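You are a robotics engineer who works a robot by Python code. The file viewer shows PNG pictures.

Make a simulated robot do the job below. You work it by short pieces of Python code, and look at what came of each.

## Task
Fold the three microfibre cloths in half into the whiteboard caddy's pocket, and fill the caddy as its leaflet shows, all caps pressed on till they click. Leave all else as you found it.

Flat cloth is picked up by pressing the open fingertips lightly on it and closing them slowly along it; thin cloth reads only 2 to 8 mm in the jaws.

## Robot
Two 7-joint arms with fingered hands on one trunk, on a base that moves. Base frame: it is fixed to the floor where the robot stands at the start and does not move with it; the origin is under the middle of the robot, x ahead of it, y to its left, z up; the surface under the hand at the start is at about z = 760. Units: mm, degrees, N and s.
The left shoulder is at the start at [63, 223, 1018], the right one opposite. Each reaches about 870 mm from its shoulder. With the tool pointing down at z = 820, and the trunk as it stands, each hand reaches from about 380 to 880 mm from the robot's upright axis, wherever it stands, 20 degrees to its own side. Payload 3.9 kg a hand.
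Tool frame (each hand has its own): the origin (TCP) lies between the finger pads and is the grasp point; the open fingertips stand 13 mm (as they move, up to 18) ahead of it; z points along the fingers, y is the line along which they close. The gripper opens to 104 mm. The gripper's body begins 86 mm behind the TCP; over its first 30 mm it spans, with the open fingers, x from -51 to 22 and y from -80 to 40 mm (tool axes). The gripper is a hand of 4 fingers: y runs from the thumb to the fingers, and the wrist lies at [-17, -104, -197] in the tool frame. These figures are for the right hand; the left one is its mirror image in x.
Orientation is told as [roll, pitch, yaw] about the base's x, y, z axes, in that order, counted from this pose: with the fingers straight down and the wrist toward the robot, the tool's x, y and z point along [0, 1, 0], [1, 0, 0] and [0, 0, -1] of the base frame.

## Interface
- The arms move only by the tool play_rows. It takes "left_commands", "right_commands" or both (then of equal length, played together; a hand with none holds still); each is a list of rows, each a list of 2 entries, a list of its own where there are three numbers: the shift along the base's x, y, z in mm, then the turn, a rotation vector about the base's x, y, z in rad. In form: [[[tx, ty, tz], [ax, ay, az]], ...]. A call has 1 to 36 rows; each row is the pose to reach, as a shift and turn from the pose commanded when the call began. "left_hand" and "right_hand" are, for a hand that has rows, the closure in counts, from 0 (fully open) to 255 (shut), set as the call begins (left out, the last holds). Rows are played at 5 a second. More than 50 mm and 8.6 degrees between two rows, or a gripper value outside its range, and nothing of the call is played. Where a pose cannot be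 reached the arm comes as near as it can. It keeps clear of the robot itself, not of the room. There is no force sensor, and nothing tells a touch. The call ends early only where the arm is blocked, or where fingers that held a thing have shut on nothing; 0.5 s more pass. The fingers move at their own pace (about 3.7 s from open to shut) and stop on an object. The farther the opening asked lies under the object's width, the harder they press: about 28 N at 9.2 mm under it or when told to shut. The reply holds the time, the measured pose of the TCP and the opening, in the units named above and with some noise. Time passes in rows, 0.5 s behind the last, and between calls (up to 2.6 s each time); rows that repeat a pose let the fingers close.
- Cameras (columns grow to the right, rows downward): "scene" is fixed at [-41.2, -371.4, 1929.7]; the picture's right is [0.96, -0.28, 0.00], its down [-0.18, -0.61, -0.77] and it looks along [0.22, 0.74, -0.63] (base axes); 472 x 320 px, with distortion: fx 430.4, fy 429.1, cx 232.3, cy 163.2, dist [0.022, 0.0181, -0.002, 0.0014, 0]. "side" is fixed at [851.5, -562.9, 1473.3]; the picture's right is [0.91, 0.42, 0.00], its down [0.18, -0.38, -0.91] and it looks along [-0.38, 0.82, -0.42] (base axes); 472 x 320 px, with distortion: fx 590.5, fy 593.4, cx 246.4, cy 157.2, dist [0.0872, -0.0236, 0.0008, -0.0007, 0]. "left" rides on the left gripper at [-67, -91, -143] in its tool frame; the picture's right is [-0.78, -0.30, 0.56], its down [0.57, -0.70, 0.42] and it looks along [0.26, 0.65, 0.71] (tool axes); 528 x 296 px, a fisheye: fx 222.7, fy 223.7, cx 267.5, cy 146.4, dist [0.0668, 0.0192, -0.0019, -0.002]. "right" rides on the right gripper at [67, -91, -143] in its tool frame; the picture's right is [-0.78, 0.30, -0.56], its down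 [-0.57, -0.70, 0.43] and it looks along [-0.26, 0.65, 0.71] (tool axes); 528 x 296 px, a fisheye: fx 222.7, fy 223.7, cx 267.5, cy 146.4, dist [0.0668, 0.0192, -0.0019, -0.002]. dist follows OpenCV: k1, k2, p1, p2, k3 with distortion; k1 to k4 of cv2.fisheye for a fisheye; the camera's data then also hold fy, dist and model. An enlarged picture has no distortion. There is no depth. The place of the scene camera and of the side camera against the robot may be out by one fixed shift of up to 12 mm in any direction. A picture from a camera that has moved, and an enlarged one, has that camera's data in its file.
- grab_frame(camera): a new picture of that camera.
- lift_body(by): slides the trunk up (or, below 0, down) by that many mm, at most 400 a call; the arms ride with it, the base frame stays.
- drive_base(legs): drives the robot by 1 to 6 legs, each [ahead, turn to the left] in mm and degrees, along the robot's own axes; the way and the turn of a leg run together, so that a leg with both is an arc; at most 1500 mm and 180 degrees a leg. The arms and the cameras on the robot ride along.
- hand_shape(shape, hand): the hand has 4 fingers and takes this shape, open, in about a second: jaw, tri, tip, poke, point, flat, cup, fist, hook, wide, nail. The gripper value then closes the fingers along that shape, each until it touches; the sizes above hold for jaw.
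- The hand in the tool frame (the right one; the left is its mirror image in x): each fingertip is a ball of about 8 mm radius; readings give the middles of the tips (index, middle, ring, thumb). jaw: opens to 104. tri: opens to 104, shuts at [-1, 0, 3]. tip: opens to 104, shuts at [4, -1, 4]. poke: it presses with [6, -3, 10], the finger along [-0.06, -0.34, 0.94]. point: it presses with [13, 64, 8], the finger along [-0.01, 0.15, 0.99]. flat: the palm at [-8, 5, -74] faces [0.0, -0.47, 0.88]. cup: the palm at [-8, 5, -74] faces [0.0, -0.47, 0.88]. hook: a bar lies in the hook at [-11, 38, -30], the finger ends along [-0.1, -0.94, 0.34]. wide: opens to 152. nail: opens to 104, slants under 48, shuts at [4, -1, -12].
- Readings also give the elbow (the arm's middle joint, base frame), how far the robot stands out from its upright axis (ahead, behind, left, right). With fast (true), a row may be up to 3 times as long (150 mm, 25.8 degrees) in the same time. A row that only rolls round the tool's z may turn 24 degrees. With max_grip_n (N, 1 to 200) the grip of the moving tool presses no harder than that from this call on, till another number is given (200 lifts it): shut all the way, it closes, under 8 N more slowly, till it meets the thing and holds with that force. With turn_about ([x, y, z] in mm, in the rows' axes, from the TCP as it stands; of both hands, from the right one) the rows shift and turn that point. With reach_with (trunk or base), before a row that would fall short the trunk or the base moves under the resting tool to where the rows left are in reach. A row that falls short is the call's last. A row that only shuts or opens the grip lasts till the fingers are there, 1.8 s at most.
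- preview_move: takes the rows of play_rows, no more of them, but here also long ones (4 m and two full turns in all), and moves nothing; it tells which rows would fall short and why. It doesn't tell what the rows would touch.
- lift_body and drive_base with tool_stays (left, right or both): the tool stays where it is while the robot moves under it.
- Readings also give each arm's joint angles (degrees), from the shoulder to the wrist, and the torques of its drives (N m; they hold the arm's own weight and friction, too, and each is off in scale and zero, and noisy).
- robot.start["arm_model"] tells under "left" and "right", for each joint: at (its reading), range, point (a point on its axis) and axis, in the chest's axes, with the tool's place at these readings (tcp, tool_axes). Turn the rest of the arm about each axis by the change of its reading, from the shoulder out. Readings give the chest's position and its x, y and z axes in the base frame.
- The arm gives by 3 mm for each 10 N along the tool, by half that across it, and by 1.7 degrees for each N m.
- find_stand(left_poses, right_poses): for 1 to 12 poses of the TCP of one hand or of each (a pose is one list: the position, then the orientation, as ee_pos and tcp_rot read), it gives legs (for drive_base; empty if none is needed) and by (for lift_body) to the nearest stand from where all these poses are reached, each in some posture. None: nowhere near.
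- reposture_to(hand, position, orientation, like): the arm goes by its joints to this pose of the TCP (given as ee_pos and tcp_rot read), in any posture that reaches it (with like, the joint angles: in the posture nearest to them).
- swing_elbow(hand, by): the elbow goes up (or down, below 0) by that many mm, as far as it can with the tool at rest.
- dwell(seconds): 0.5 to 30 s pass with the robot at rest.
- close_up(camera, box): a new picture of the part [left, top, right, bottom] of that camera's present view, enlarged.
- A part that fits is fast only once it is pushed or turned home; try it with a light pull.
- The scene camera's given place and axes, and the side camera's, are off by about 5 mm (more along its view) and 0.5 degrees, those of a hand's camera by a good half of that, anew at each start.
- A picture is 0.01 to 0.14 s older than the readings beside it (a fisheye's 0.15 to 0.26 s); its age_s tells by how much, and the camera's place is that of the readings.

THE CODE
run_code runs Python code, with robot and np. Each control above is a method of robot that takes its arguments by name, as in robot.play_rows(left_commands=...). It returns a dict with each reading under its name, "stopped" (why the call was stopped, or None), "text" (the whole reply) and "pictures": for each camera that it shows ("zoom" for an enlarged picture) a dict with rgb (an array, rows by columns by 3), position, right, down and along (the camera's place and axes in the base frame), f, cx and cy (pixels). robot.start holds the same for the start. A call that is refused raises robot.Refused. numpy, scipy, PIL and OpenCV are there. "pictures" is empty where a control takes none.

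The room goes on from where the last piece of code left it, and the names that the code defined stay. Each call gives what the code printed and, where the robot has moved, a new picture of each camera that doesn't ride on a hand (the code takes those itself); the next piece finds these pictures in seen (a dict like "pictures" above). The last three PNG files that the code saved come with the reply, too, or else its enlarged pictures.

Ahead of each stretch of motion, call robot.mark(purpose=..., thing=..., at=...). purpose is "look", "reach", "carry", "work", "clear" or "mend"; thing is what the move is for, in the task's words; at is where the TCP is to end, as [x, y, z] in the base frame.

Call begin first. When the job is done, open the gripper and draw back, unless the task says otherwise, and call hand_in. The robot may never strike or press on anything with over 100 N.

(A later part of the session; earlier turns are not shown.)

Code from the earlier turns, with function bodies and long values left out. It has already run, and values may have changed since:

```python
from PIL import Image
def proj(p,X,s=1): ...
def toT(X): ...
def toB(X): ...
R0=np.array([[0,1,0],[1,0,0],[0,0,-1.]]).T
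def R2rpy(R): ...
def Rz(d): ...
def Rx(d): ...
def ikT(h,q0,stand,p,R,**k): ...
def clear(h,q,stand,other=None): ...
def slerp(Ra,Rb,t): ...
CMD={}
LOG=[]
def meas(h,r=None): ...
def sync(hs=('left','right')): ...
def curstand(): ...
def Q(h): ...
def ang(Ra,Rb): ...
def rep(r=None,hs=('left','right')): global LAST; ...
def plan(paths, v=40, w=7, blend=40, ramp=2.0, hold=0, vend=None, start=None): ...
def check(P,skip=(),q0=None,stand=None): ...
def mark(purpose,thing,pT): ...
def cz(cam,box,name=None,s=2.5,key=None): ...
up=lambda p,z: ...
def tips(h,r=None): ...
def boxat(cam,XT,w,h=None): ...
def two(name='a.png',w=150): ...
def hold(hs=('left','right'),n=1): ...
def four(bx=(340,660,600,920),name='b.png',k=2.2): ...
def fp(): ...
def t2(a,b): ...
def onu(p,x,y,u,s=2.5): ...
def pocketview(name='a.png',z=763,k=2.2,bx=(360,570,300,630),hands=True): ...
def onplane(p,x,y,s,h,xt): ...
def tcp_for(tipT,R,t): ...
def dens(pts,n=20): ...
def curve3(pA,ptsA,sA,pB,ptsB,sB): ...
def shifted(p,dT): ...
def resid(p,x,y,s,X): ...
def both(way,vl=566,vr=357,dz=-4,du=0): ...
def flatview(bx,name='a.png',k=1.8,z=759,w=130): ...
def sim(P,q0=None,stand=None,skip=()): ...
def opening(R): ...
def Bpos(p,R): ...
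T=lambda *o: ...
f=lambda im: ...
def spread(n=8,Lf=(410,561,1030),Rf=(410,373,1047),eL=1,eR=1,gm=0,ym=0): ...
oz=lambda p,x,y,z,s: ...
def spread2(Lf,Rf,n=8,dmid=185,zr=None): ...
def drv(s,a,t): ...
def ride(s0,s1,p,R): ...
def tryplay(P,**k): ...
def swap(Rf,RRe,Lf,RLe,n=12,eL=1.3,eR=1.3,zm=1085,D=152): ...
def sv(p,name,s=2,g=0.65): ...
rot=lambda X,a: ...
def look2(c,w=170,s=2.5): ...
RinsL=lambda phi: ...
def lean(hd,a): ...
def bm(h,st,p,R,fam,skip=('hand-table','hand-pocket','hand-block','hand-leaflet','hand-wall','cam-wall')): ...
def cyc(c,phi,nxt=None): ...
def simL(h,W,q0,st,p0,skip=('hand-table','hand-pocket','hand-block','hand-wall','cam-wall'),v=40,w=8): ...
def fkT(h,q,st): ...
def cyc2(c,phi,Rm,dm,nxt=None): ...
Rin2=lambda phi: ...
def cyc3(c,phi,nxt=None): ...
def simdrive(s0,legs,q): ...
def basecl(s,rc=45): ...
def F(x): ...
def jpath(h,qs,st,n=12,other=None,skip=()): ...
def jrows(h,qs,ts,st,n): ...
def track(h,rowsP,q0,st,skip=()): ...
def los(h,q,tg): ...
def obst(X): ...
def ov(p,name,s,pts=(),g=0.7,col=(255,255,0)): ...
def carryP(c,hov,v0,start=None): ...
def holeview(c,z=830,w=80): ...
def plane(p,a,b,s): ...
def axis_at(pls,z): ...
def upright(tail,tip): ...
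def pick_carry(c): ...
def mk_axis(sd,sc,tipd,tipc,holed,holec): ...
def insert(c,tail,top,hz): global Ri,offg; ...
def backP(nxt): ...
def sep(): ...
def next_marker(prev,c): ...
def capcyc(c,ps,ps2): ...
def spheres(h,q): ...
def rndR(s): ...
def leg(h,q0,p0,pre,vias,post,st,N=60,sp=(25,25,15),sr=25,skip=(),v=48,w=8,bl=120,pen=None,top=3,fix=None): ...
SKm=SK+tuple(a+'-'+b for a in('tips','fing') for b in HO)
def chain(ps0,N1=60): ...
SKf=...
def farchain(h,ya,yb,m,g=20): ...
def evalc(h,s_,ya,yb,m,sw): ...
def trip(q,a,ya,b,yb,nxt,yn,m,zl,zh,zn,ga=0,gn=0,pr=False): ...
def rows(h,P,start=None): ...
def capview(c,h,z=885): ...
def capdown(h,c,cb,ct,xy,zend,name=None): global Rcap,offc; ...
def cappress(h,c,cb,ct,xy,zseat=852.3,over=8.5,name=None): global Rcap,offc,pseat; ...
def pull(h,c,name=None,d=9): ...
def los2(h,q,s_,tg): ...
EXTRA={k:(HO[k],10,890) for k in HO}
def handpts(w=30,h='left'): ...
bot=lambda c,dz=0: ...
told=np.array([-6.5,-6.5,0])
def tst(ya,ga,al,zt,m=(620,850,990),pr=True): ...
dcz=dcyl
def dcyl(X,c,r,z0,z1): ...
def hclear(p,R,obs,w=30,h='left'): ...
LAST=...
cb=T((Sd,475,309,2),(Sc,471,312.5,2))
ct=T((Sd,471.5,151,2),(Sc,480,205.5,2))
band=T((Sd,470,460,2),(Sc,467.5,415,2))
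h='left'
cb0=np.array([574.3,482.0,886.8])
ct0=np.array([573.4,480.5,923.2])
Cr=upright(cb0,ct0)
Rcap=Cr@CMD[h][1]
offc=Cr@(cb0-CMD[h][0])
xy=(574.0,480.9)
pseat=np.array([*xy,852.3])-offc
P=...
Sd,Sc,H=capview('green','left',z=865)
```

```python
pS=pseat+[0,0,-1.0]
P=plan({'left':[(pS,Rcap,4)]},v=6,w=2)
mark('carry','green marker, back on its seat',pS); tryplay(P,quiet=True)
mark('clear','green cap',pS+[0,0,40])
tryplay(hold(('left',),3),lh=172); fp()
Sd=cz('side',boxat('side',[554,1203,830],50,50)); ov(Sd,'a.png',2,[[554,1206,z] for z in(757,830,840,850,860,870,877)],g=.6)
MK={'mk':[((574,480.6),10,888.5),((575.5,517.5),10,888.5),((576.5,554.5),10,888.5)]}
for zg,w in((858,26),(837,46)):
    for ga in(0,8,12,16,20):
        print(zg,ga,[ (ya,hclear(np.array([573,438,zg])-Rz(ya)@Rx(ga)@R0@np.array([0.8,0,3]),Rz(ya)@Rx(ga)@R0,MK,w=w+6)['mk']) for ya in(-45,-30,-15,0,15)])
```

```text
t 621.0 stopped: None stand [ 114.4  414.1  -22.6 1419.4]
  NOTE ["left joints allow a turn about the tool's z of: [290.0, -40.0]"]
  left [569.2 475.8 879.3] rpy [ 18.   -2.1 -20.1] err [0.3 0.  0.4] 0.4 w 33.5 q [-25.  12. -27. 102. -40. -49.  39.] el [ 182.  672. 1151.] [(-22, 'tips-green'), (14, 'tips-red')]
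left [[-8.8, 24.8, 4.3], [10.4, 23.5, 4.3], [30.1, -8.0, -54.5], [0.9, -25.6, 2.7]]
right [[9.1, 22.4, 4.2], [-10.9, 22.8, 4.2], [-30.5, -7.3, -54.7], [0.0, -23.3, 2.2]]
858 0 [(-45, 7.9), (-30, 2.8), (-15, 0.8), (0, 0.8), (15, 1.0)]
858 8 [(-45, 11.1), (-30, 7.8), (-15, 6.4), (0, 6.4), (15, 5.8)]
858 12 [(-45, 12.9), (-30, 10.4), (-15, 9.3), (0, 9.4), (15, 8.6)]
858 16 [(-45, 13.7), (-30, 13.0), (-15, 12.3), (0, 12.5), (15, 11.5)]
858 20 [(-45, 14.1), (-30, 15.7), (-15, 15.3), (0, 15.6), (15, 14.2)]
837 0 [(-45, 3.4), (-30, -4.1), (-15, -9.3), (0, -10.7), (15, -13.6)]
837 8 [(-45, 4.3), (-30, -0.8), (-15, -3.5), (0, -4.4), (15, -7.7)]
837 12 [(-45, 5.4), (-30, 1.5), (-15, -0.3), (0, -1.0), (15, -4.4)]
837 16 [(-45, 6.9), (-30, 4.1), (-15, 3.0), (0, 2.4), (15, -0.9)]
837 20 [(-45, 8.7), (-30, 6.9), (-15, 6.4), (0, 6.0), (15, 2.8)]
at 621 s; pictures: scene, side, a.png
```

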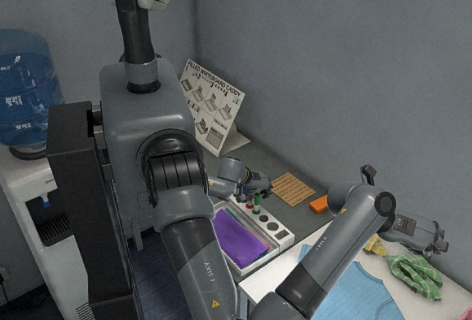

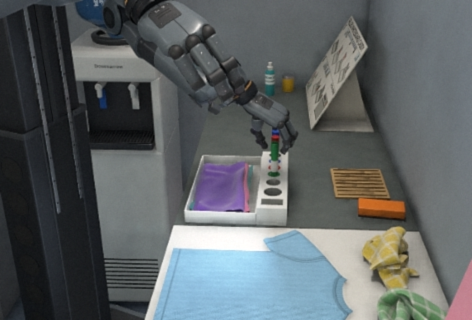

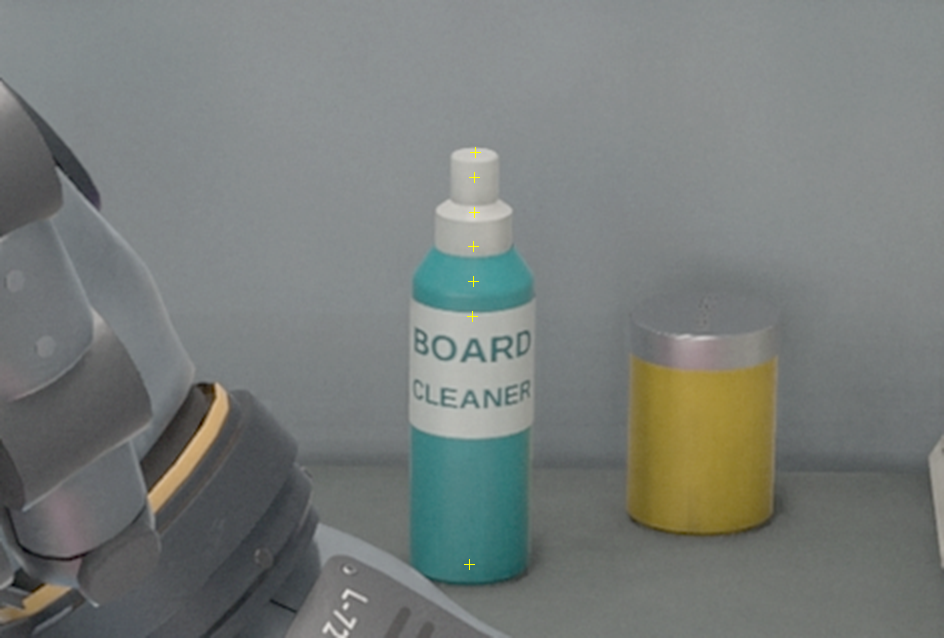

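```python
st=curstand(); dz=170; stl=st[:3]+(st[3]-dz,)
EXTRA.update({'black':((576.8,591.5),10,889),'blue':((576.5,554.5),10,889),'red':((575.5,517.5),10,889),'green':((574,480.6),10,889)})
for ya in(50,65,80):
    Rg=Rz(ya)@Rx(10)@R0; gt=np.array([554,1204.5,855.])+told; pg=gt-Rg@np.array([0.8,0.5,0.5]); hg=pg+[0,0,42]
    P=plan({'left':[(pS+[0,-6,34],Rcap,12),(np.array([610,820,1005.]),slerp(Rcap,Rg,.45)),(hg+[0,0,dz],Rg)]},v=48,w=8.3,blend=[12,120])
    o=track('left',P['left'],Q('left'),st,SKm); q2,e=ikT('left',o[4][-1],stl,pg,Rg); print(ya,len(P['left']),o[:4],q2.round(0),clear('left',q2,stl)[:3])
    for yb in(-20,-35):
        Rb_=Rz(yb)@Rx(10)@R0; hv=np.array([569,436,912.])
        P2=plan({'left':[(np.array([610,800,1025.]),slerp(Rg,Rb_,.5)),(hv+[0,-2,100],Rb_),(hv,Rb_,14)]},v=48,w=8.3,blend=[120,25],start={'left':(pg+[0,0,dz],Rg)})
        o2=track('left',P2['left'],q2,st,SKf); q4,e=ikT('left',o2[4][-1],st,hv-[0,0,53],Rb_); print('   ',yb,len(P2['left']),o2[:4],q4.round(0),[c for c in clear('left',q4,st) if 'elbow' in c[1]][0])
```

```text
50 20 (np.float64(0.1), 22, (52, 'fing-lwall'), 10) [-29.  52.  38.  59.  37. -47.  24.] [(52, 'fing-lwall'), (86, 'tips-table'), (101, 'elbow-disp')]
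    -20 25 (np.float64(0.1), 12, (27, 'tips-green'), 11) [-17.  20. -35.  98. -29. -51.  49.] (239, 'elbow-disp')
    -35 25 (np.float64(0.1), 10, (27, 'tips-green'), 11) [-19.  22. -33. 101. -19. -43.  30.] (230, 'elbow-disp')
65 20 (np.float64(0.1), 23, (47, 'fing-lwall'), 11) [-21.  50.  41.  56.  21. -56.  37.] [(47, 'fing-lwall'), (86, 'tips-table'), (109, 'elbow-disp')]
    -20 25 (np.float64(0.1), 12, (27, 'tips-green'), 12) [-18.  17. -33.  98. -30. -50.  46.] (92, 'elbow-chest')
    -35 25 (np.float64(0.1), 11, (27, 'tips-green'), 12) [-20.  20. -31. 101. -19. -43.  27.] (104, 'elbow-chest')
80 20 (np.float64(0.1), 24, (45, 'fing-lwall'), 13) [-12.  51.  43.  48.  10. -63.  49.] [(45, 'fing-lwall'), (86, 'tips-table'), (134, 'elbow-disp')]
    -20 25 (np.float64(0.1), 13, (27, 'tips-green'), 14) [-20.  14. -31.  98. -31. -49.  43.] (79, 'elbow-chest')
    -35 25 (np.float64(0.1), 11, (27, 'tips-green'), 14) [-21.  17. -29. 101. -19. -42.  23.] (92, 'elbow-chest')
at 621 s; pictures: none, as the robot has not moved
```

```python
Rg=Rz(60)@Rx(10)@R0; gt=np.array([554,1204.5,855.])+told; pg=gt-Rg@np.array([0.8,0.5,0.5]); hg=pg+[0,0,42]
P=plan({'left':[(pS+[0,-6,34],Rcap,12),(np.array([610,820,1005.]),slerp(Rcap,Rg,.45)),(hg+[0,0,dz],Rg)]},v=48,w=8.3,blend=[12,120]); check(P,skip=SKm)
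print([p.round(0).tolist() for p,R in P['left'][:8]])
print([hclear(p+[5,2,0],R,MK,w=34)['mk'] for p,R in P['left'][:9]])
```

```text
sim left rows 20 err 0.1 margin 23 q [-27.  52.  45.  63.  28. -59.  32.] el [ 269.  845. 1273.] [(49, 'fing-lwall', 19), (66, 'elbow-chest', 0), (121, 'elbow-jug', 16), (161, 'fing-leaflet', 10)]
[[569.0, 474.0, 889.0], [569.0, 472.0, 900.0], [569.0, 473.0, 910.0], [571.0, 492.0, 919.0], [577.0, 535.0, 930.0], [582.0, 581.0, 942.0], [587.0, 627.0, 954.0], [593.0, 673.0, 966.0]]
[4.2, 6.9, 14.1, 19.7, 31.7, 47.3, 81.3, 124.8, 168.2]
at 621 s; pictures: none, as the robot has not moved
```

```python
mark('reach','spray bottle',pg); tryplay(P,quiet=True)
r=robot.lift_body(by=-dz); LAST=r; sync(); rep(r)
Sd=cz('side',boxat('side',[554,1203,865],60,60)); Lk=cz('left',boxat('left',[548,1198,850],150,150))
ov(Sd,'a.png',2,[toT(t) for t in tips('left')],g=.55); ov(Lk,'b.png',2,[toT(t) for t in tips('left')],g=.5)
```

```text
t 628.0 stopped: None stand [ 114.4  414.1  -22.6 1248.6]
  left [ 548.4 1197.6  898.3] rpy [ 9.8  0.4 60. ] err [0. 0. 0.] 0.0 w 33.5 q [-27.  52.  45.  63.  28. -59.  32.] el [ 270.  847. 1104.] [(48, 'fing-lwall'), (102, 'elbow-disp')]
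  right [ 504.7 -102.  1052.1] rpy [ 27.6 -13.  -69.8] err [0. 0. 0.] 0.0 w 31.3 q [   1.   60.    7.  125. -153.   74. -100.] el [  27.  -64. 1107.] [(239, 'wrist-chest'), (282, 'tips-table')]
at 628 s; pictures: scene, side, a.png, b.png
```

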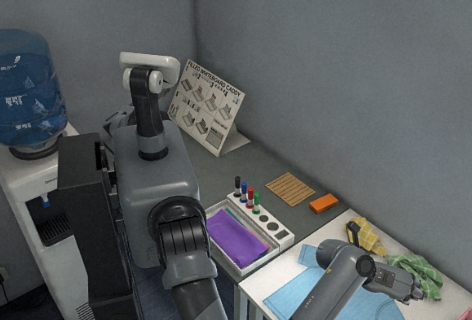

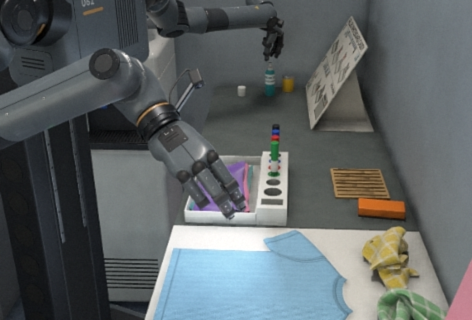

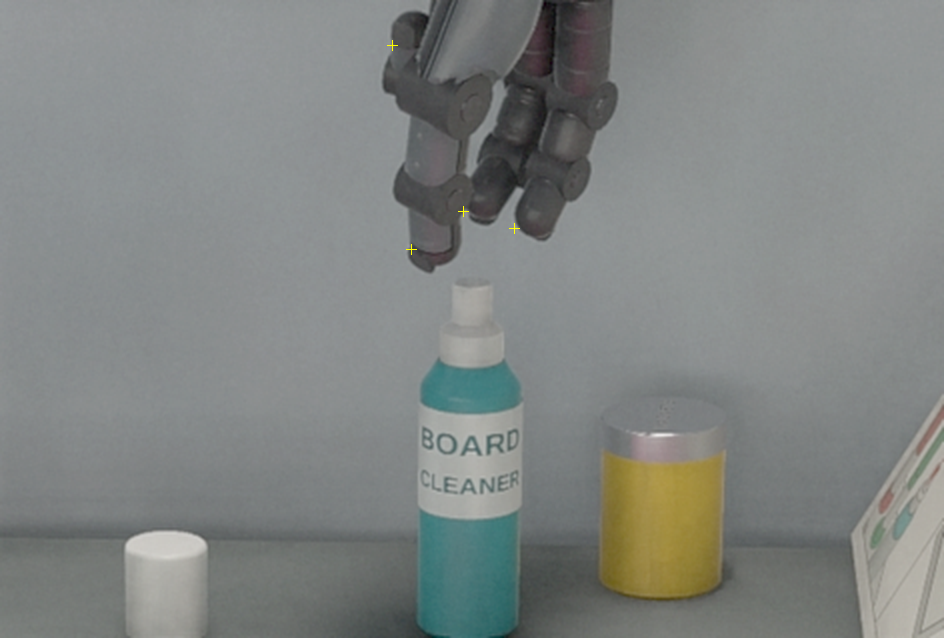

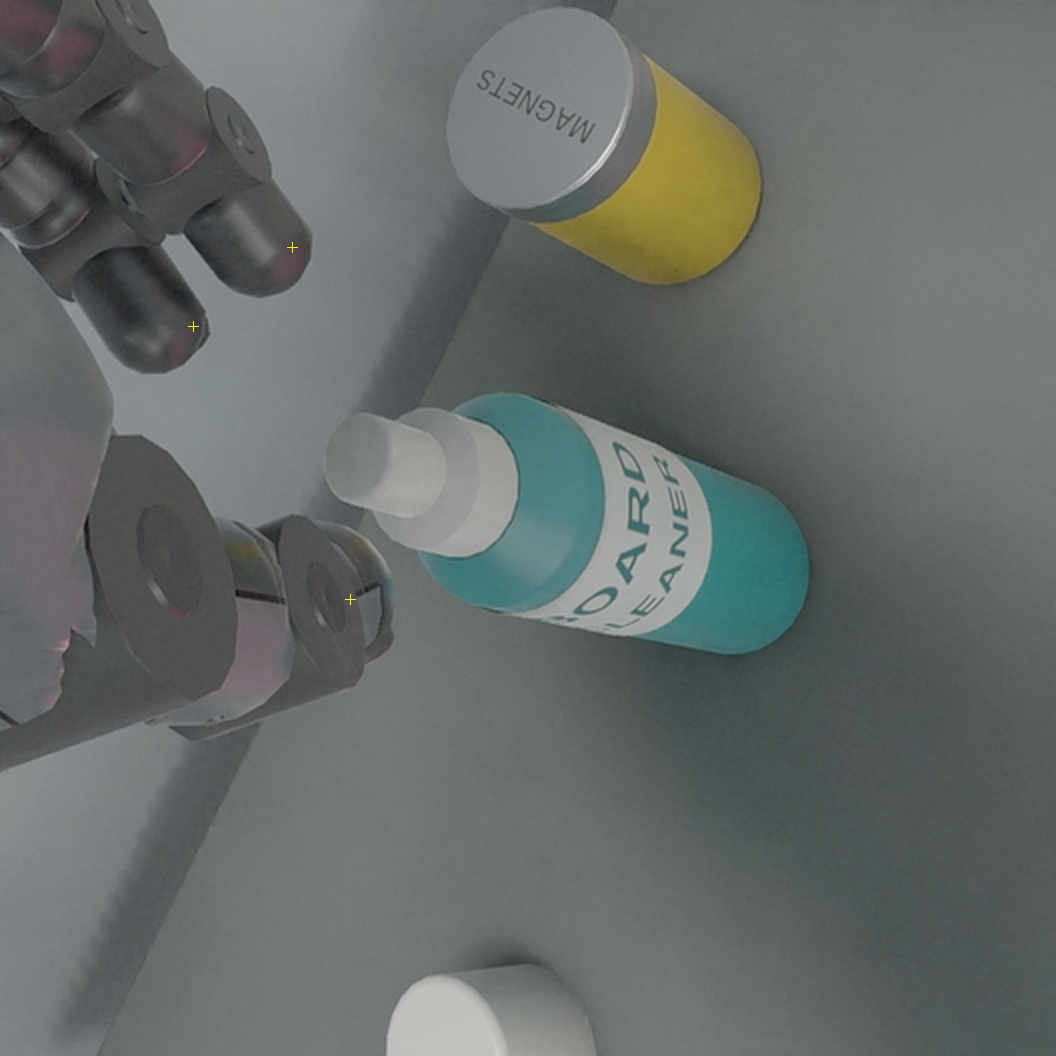

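```python
for dx in(0,16):
    print(dx,oz(Lk,360+dx,459,877,2),oz(Lk,427+dx,478,860,2),oz(Lk,463+dx,486,850,2),oz(Lk,737+dx,568,757,2),'jar',oz(Lk,541+dx,108,818,2),oz(Lk,680+dx,196,757,2))
print(oz(Sd,473,283,877,2),oz(Sd,664,414,818,2),oz(Sd,166,541,790,2))
Lb=Lk
```

```text
0 [ 544.6 1199.8  877. ] [ 544.1 1200.4  860. ] [ 544.2 1200.9  850. ] [ 542.7 1198.7  757. ] jar [ 608.6 1245.3  818. ] [ 608.5 1247.3  757. ]
16 [ 545.9 1197.2  877. ] [ 545.5 1197.8  860. ] [ 545.6 1198.3  850. ] [ 544.4 1195.8  757. ] jar [ 609.6 1241.7  818. ] [ 609.8 1243.6  757. ]
[ 554.2 1203.8  877. ] [ 619.5 1250.4  818. ] [ 452.3 1192.4  790. ]
at 628 s; pictures: none, as the robot has not moved
```

```python
gt=np.array([545.8,1197.5,855.2]); pg=gt-Rg@np.array([0.8,0.5,0.5]); print(pg)
P=plan({'left':[(pg+[0,0,22],Rg,10),(pg,Rg,8)]},v=12,w=3,blend=6); check(P,skip=SKf)
mark('reach','spray bottle',pg); tryplay(P)
Sd=cz('side',boxat('side',[554,1203,855],45,45)); Lk=cz('left',boxat('left',gt,130,130))
ov(Sd,'a.png',2,g=.55); ov(Lk,'b.png',1.5,g=.5)
```

```text
[ 546.3 1196.6  855.6]
  sim left rows 6 err 0.1 margin 39 q [-24.  50.  41.  58.  26. -53.  33.] el [ 278.  838. 1091.] [(101, 'elbow-disp', 1), (136, 'elbow-jug', 0), (153, 'fing-leaflet', 5), (251, 'elbow-chest', 4)]
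t 629.5 stopped: None stand [ 114.6  414.2  -22.6 1248.5]
  NOTE ["left joints allow a turn about the tool's z of: [40.0, -60.0]"]
  left [ 546. 1196.  855.] rpy [ 9.7  0.  59.9] err [-0.3 -0.7 -0.6] 0.3 w 33.5 q [-24.  50.  41.  58.  26. -53.  33.] el [ 276.  838. 1090.] [(50, 'fing-lwall'), (86, 'tips-table')]
at 630 s; pictures: scene, side, a.png, b.png
```

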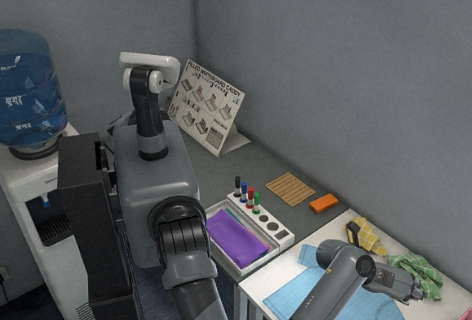

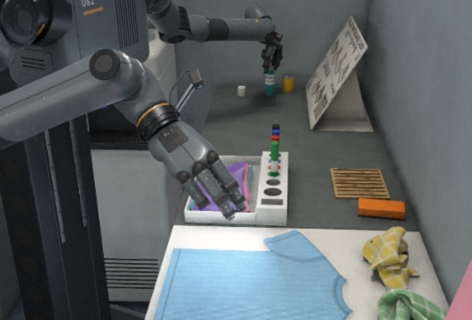

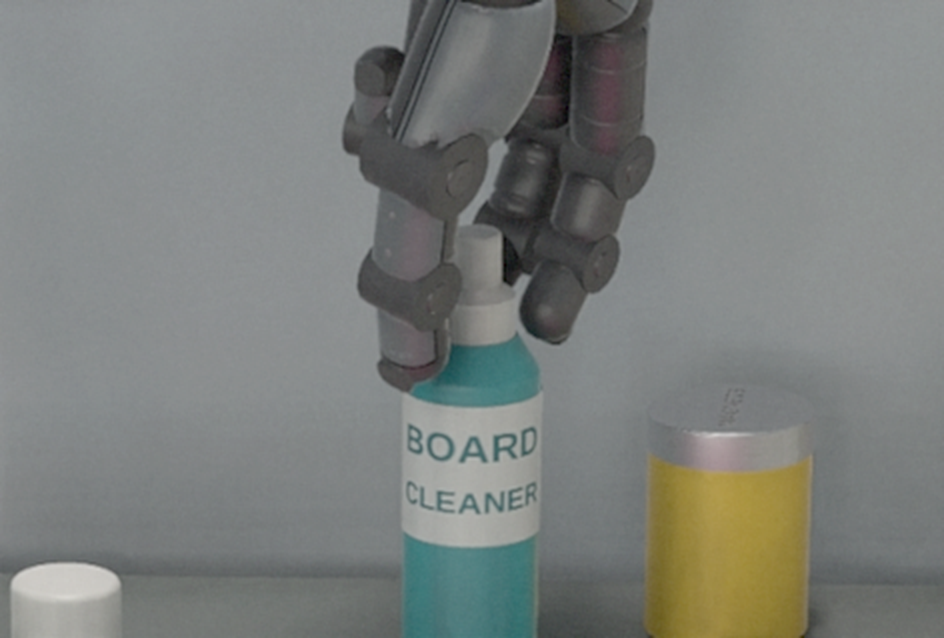

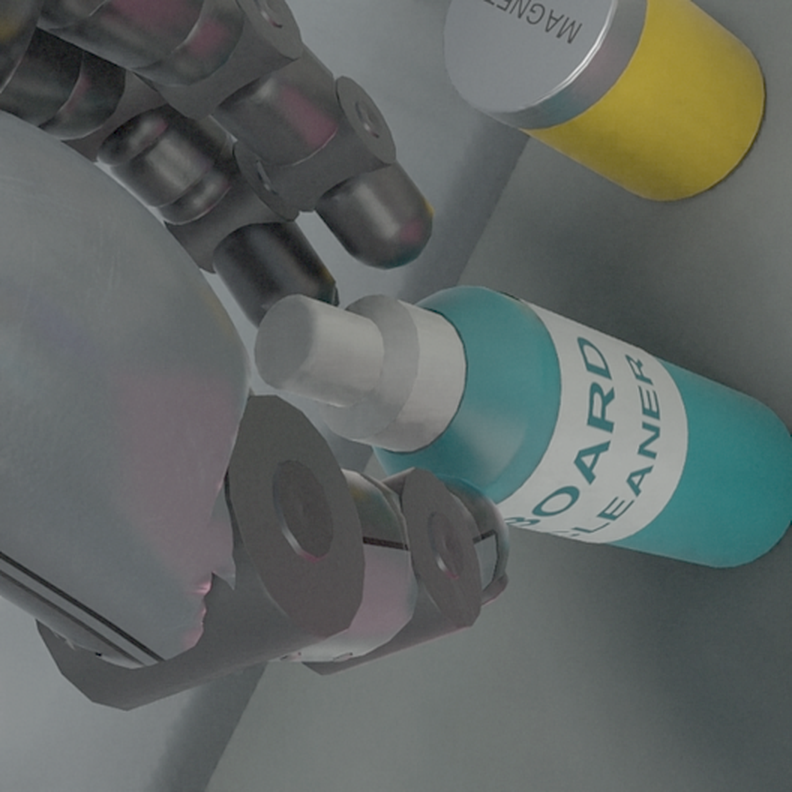

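```python
from scipy.optimize import least_squares
tpT=[toT(t) for t in tips('left')]; p_,R_=meas('left')
def resid(x):
    d=x[:3]; cam=x[3:5]; ball=x[5:8]; vb=x[8]
    Bi=tpT[0]+R_@ball; r=[]
    r+=list(proj(Sd,toB(Bi+d),2)[0]-[548,313])
    r+=list(proj(Lk,toB(Bi),1.5)[0]+cam-[388,222])
    for z,px in((877,(287,343)),(860,(366,368)),(850,(408,380))):
        r+=list(proj(Lk,toB(np.array([554.2,vb,z])-d),1.5)[0]+cam-px)
    r+=list(proj(Sd,toB(np.array([554.2,vb,877])),2)[0]-[476,232])
    r+=list((ball-[0,0,-2.5])*1.0)+[(vb-1204)*1.0]+list(cam/6)
    return np.array(r)
s=least_squares(resid,np.r_[8,6,0,0,0,0,0,-2,1204.]); print(s.x.round(1),s.fun.round(1))
d=s.x[:3]; print([ (t+R_@s.x[5:8]+d).round(1) for t in tpT])
```

```text
[   8.1    5.2    3.3  -20.4   -0.3    1.2    1.4    0.9 1203.2] [ 1.3 -1.9  0.6  1.  -6.1 -0.8  1.1 -0.8  5.   0.5 -1.2  1.1  1.2  1.4  3.4 -0.8 -3.4 -0. ]
[array([ 573. , 1220.5,  851.9]), array([ 556. , 1228.9,  855.2]), array([ 531.9, 1206.4,  916.5]), array([ 539.7, 1181.6,  855.2])]
at 630 s; pictures: none, as the robot has not moved
```

```python
pg=pg+[0,0.6,2.2]
mark('reach','spray bottle',pg); tryplay({'left':[(pg,Rg)]*3},lh=255,max_grip_n=20); fp()
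Sd=cz('side',boxat('side',[554,1203,830],60,60)); Lk=cz('left',boxat('left',gt,130,130))
ov(Sd,'a.png',2,g=.55); ov(Lk,'b.png',1.5,g=.5)
```

```text
t 630.6 stopped: None stand [ 114.5  414.   -22.6 1248.5]
  NOTE ["left joints allow a turn about the tool's z of: [40.0, -60.0]"]
  left [ 545.9 1197.5  857.6] rpy [ 9.7  0.  59.9] err [-0.4  0.3 -0.2] 0.3 w 13.2 q [-24.  50.  42.  58.  26. -53.  32.] el [ 277.  838. 1091.] [(48, 'fing-lwall'), (88, 'tips-table')]
left [[-8.0, 14.8, 4.7], [11.1, 10.8, 3.4], [30.1, -8.0, -54.5], [-0.7, -19.3, 2.7]]
right [[9.1, 22.4, 4.2], [-10.9, 22.8, 4.2], [-30.5, -7.3, -54.7], [0.0, -23.3, 2.2]]
at 631 s; pictures: scene, side, a.png, b.png
```

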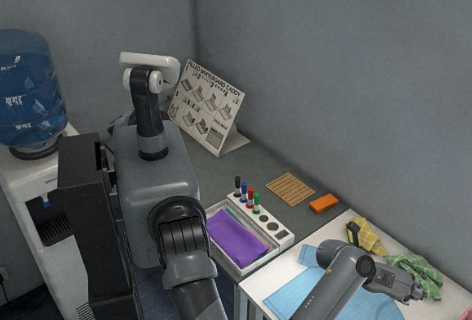

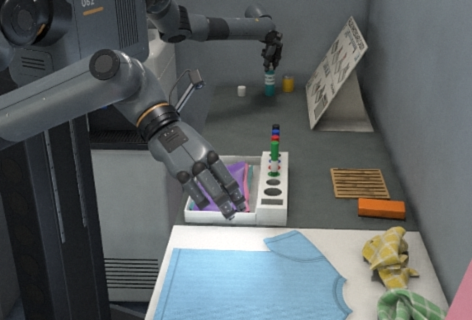

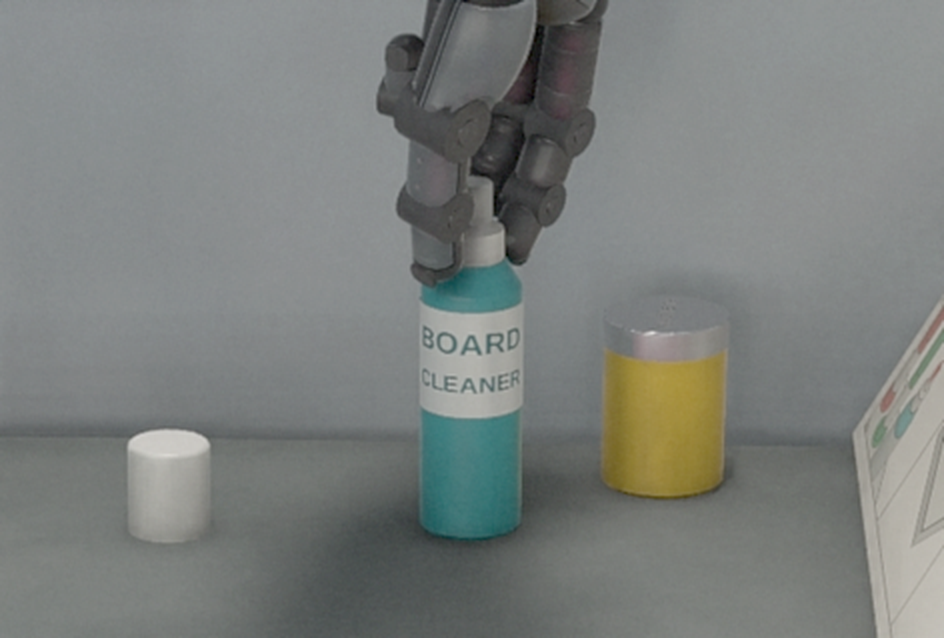

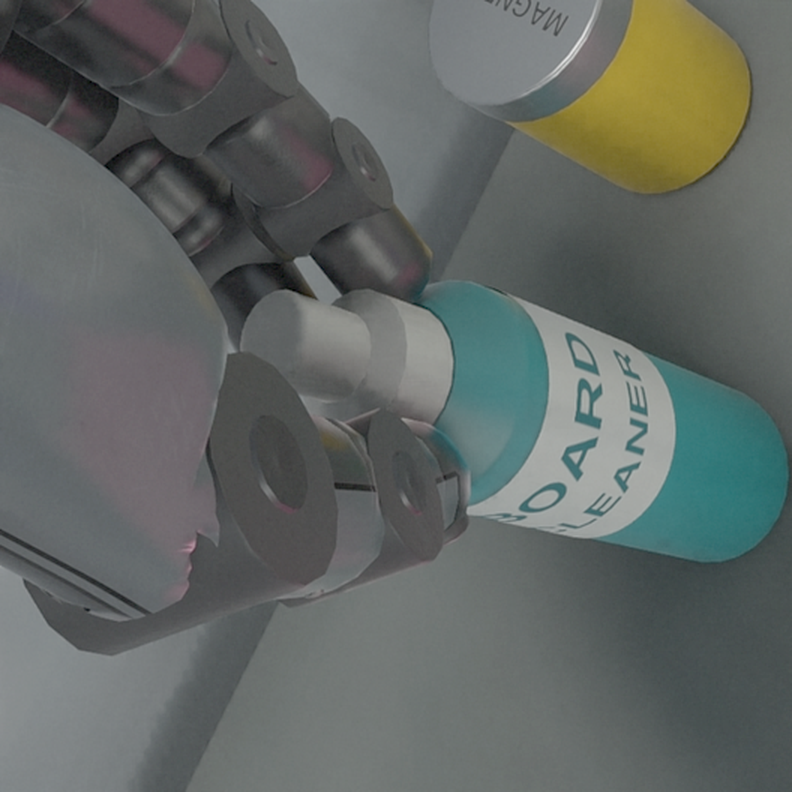

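```python
Rb_=Rz(-25)@Rx(10)@R0; hv=np.array([569,436,914.])
mark('carry','spray bottle',hv)
r=robot.lift_body(by=dz); LAST=r; sync(); rep(r); fp()
Sd=cz('side',boxat('side',[554,1203,830+dz],60,60)); Lk=cz('left',boxat('left',gt+[0,0,dz],130,130))
ov(Sd,'a.png',2,g=.55); ov(Lk,'b.png',1.5,g=.5)
```

```text
t 633.2 stopped: None stand [ 114.8  414.7  -22.6 1418.8]
  left [ 546.2 1197.4 1026. ] rpy [ 9.7  0.  59.9] err [0. 0. 0.] 0.0 w 8.1 q [-24.  50.  41.  58.  26. -53.  33.] el [ 277.  838. 1261.] [(48, 'fing-lwall'), (146, 'elbow-jug')]
  right [ 505.  -102.  1220.4] rpy [ 27.6 -13.  -69.8] err [0. 0. 0.] 0.0 w 31.3 q [   1.   60.    7.  125. -154.   73. -100.] el [  26.  -63. 1276.] [(239, 'wrist-chest'), (322, 'up-oup')]
left [[-8.0, 14.8, 4.7], [10.8, 5.4, 1.9], [30.5, -5.3, -63.3], [0.7, -15.0, 1.9]]
right [[9.1, 22.4, 4.2], [-10.9, 22.8, 4.2], [-30.5, -7.3, -54.7], [0.0, -23.3, 2.2]]
at 633 s; pictures: scene, side, a.png, b.png
```

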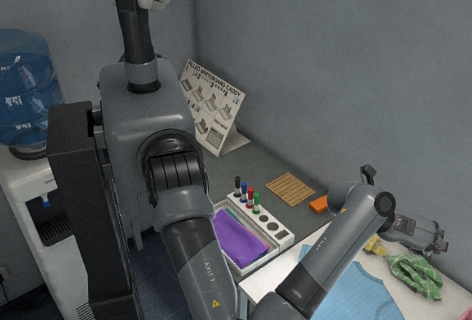

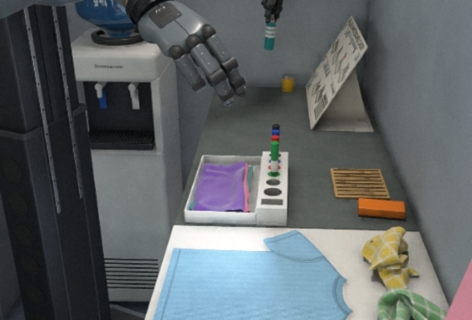

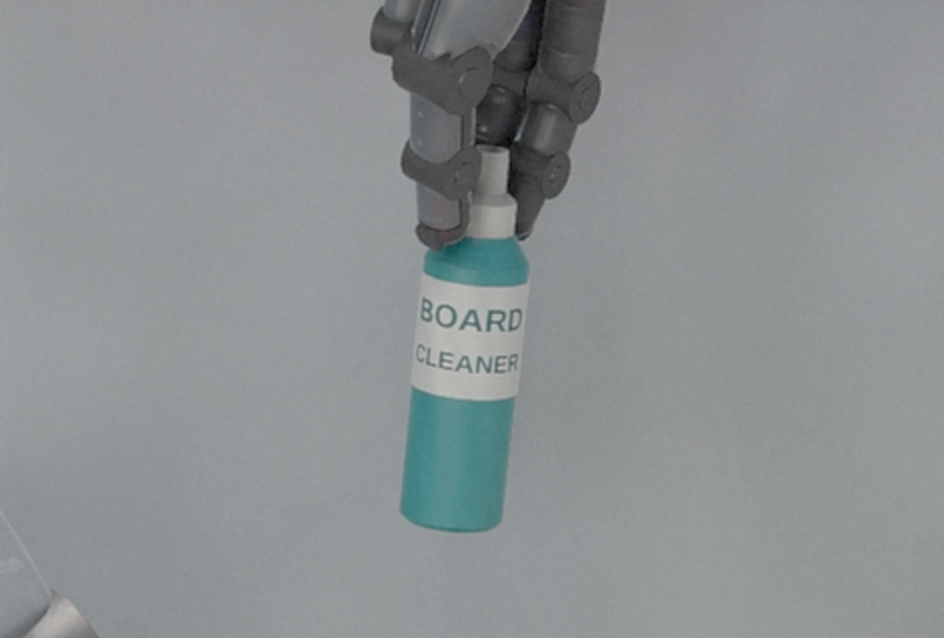

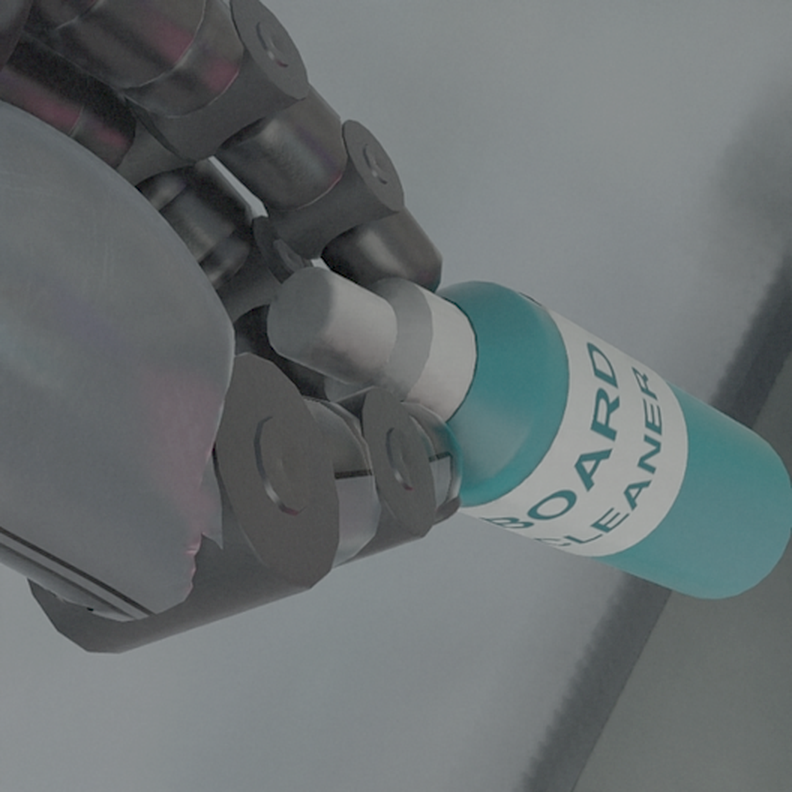

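```python
dl=np.array([8.1,5.2,1.5]); camb=np.array([-14.,0])
def fitpt(px_s,px_h,x0):
    f=lambda X:np.r_[proj(Sd,toB(X+dl),2)[0]-px_s,(proj(Lk,toB(X),1.5)[0]+camb-px_h)*.6]
    s=least_squares(f,x0); return s.x,s.fun.round(1)
pm,Rm=meas('left')
a=fitpt([490,150],[305,312],pm+[0,0,20]); b=fitpt([451,518],[722,515],pm-[0,0,100]); print(a,b,np.linalg.norm(a[0]-b[0]))
tt_=Rm.T@(a[0]-pm); bt=Rm.T@(b[0]-pm); print(tt_,bt)
Rb0=Rz(-25)@Rx(10)@R0; Rb_=upright(Rb0@bt,Rb0@tt_)@Rb0; print(R2rpy(Rb_))
```

```text
(array([ 551. , 1196.7, 1044.2]), array([ 0.,  0., -0.,  0.])) (array([ 539.1, 1192.7,  926.2]), array([-2.8, -0.6,  1.6, -2.3])) 118.66326796126755
[ -1.3   1.8 -18.7] [-13.   -7.6  99. ]
[  5.7  -4.5 -24.8]
at 633 s; pictures: none, as the robot has not moved
```

```python
for yb in(-25,-35,-45):
    Rb0=Rz(yb)@Rx(10)@R0; Rb_=upright(Rb0@bt,Rb0@tt_)@Rb0; pe=np.array([573,438,761.])-Rb_@bt
    print(yb,pe.round(1),hclear(pe,Rb_,MK,w=12),hclear(pe,Rb_,MK,w=34))
yb=-38; Rb0=Rz(yb)@Rx(10)@R0; Rb_=upright(Rb0@bt,Rb0@tt_)@Rb0
hv=np.array([573-5.,438-3,816.])-Rb_@bt; print(hv)
P=plan({'left':[(np.array([605,800,1025.]),slerp(Rg,Rb_,.5)),(hv+[0,-6,100],Rb_),(hv,Rb_,16)]},v=42,w=7.5,blend=[120,22]); check(P,skip=SKf)
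for p,R in P['left'][-16:]:
    B=p+R@bt+[5,3,0]; print(B.round(0),round(min(dcz(B[None]+0,*c)[0] for c in MK['mk'])-18,1))
```

```text
-25 [574.  441.  861.1] {'mk': 3.3} {'mk': 3.3}
-35 [574.5 440.8 861.1] {'mk': 4.5} {'mk': 4.5}
-45 [575.  440.5 861.1] {'mk': 6.5} {'mk': 7.0}
[569.6 437.7 916.1]
  sim left rows 26 err 0.1 margin 9 q [-25.  22. -27. 114.  -9. -43.  17.] el [ 203.  718. 1162.] [(28, 'tips-green', 25), (58, 'fore-chest', 19), (58, 'tips-red', 25), (92, 'tips-blue', 25)]
[598. 771. 924.] 192.2
[598. 729. 923.] 151.3
[595. 687. 922.] 110.6
[592. 646. 921.] 70.5
[588. 604. 920.] 33.4
[584. 562. 919.] 12.6
[581. 520. 918.] 11.6
[577. 478. 917.] 10.6
[574. 444. 915.] 19.5
[573. 435. 906.] 21.7
[573. 433. 892.] 19.3
[573. 434. 876.] 18.2
[573. 435. 860.] 17.2
[573. 436. 844.] 16.3
[573. 437. 828.] 15.3
[573. 438. 816.] 14.6
at 633 s; pictures: none, as the robot has not moved
```

```python
yb=-42; Rb0=Rz(yb)@Rx(10)@R0; Rb_=upright(Rb0@bt,Rb0@tt_)@Rb0
hv=np.array([573-5.,438-3,814.])-Rb_@bt; print(hv)
P=plan({'left':[(np.array([605,800,1025.]),slerp(Rg,Rb_,.5)),(hv+[0,-6,102],Rb_),(hv,Rb_,16)]},v=42,w=7.5,blend=[120,22]); check(P,skip=SKf)
mark('carry','spray bottle',hv); tryplay(P); fp()
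def bview(X,w=80):
    Sd=cz('side',boxat('side',X,w,w)); Sc=cz('scene',boxat('scene',X,w*.8,w*.8)); L=cz('left',boxat('left',np.array(X)-[4,3,0],150,150))
    ov(Sd,'a.png',2); ov(Sc,'b.png',2); ov(L,'c.png',1.6); return Sd,Sc,L
Sd,Sc,Lk=bview([573,438,860],w=125)
```

```text
[569.8 437.6 914.1]
  sim left rows 27 err 0.1 margin 9 q [-24.  24. -27. 114.  -4. -42.  12.] el [ 209.  725. 1164.] [(27, 'tips-green', 26), (57, 'tips-red', 26), (67, 'fore-chest', 20), (91, 'tips-blue', 26)]
t 639.1 stopped: None stand [ 114.4  414.3  -22.6 1419.2]
  NOTE ["left joints allow a turn about the tool's z of: [290.0, -30.0]"]
  left [568.8 436.9 915.4] rpy [  5.9  -4.7 -41.6] err [-1.  -0.7  1.3] 0.4 w 7.8 q [-24.  24. -27. 114.  -5. -42.  13.] el [ 208.  727. 1166.] [(28, 'tips-green'), (58, 'tips-red')]
left [[-7.9, 15.1, 4.7], [11.7, 5.4, 3.1], [30.6, -4.2, -65.5], [0.7, -15.0, 1.9]]
right [[9.1, 22.4, 4.2], [-10.9, 22.8, 4.2], [-30.5, -7.3, -54.7], [0.0, -23.3, 2.2]]
at 639 s; pictures: scene, side, a.png, b.png, c.png
```

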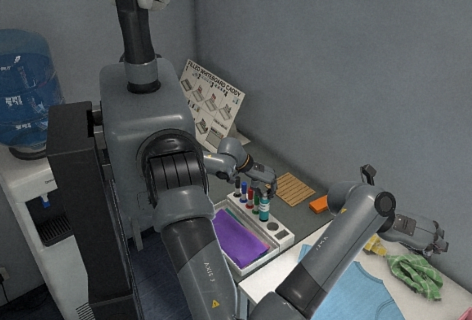

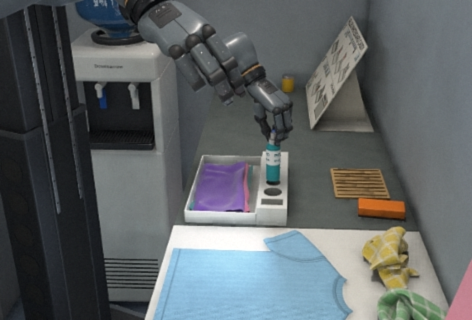

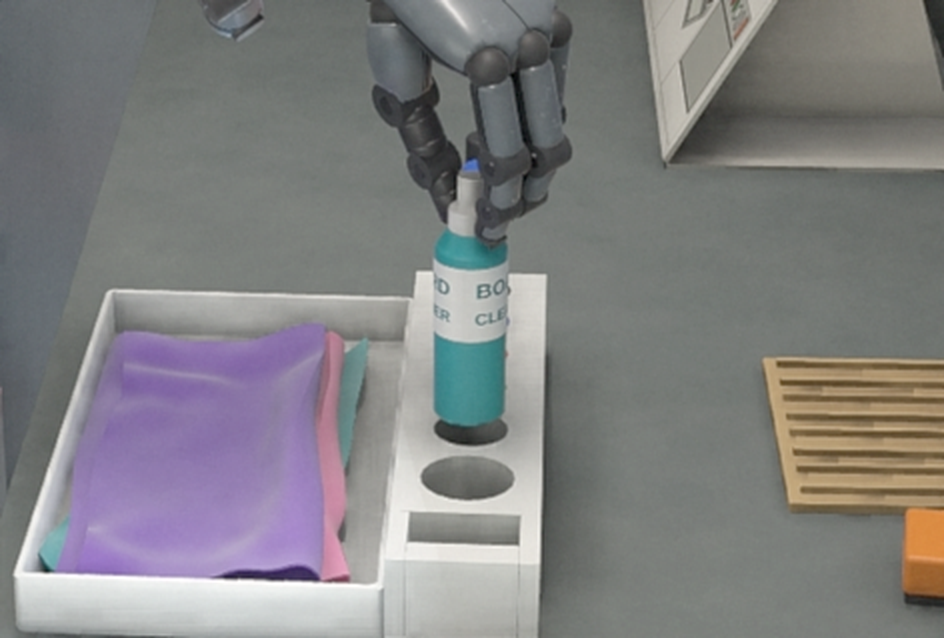

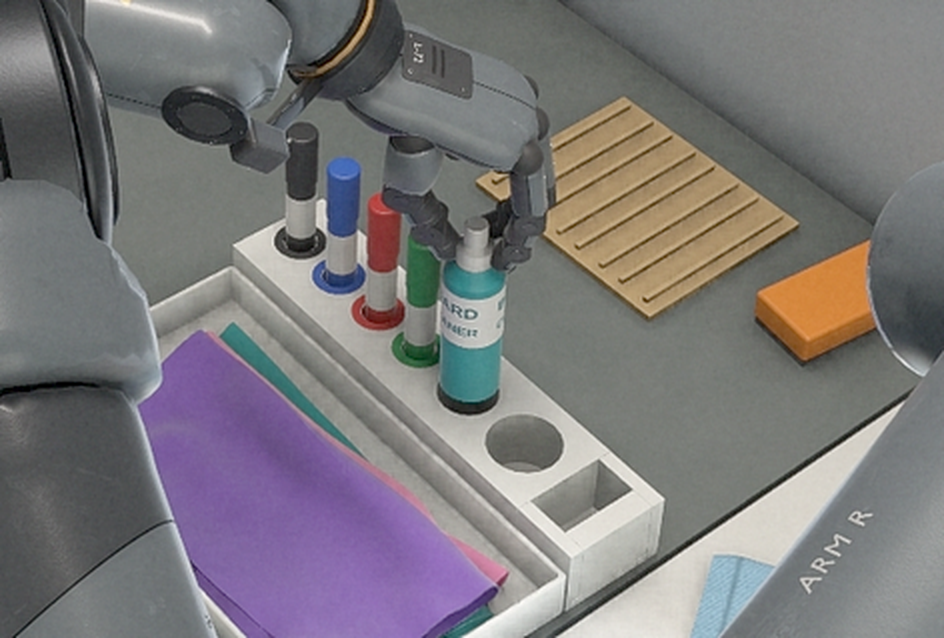

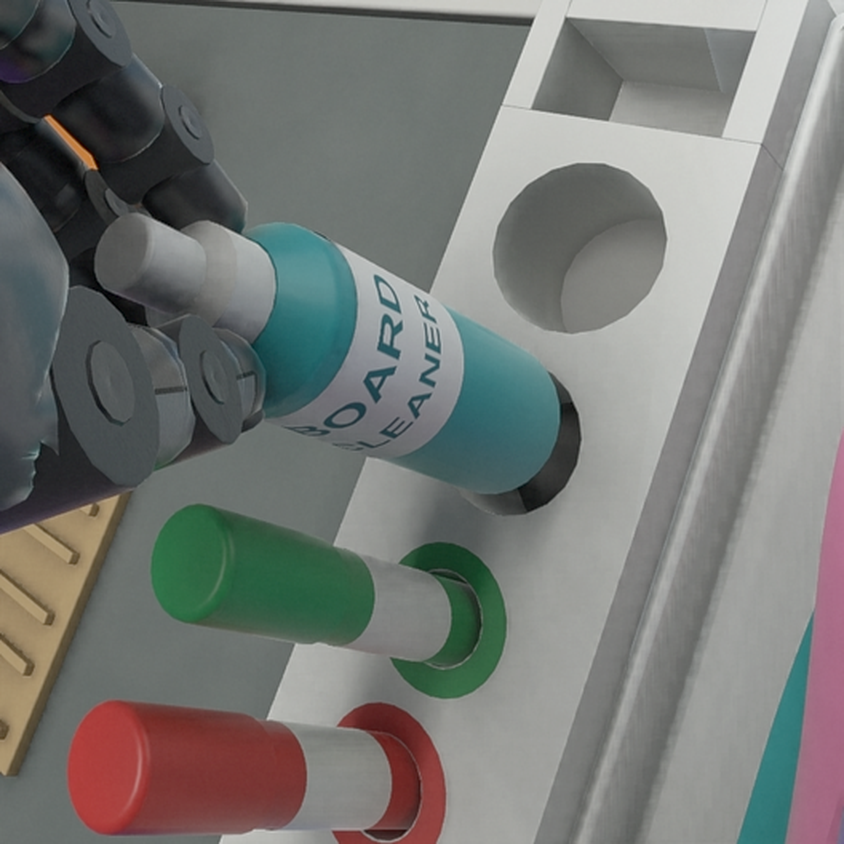

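```python
def two(X,w,name):
    Sd=cz('side',boxat('side',X,w,w)); Sc=cz('scene',boxat('scene',X,w*.8,w*.8))
    A=ov(Sd,None,2); B=ov(Sc,None,2); I=Image.new('RGB',(A.width,A.height*2)); I.paste(A,(0,0)); I.paste(B,(0,A.height)); I.save(name); return Sd,Sc
Sd1,Sc1=two([573,438,808],36,'a.png'); Sd2,Sc2=two([572,436,915],36,'b.png')
print(Sd1['rgb'].shape)
```

```text
(319, 472, 3)
at 639 s; pictures: a.png, b.png
```

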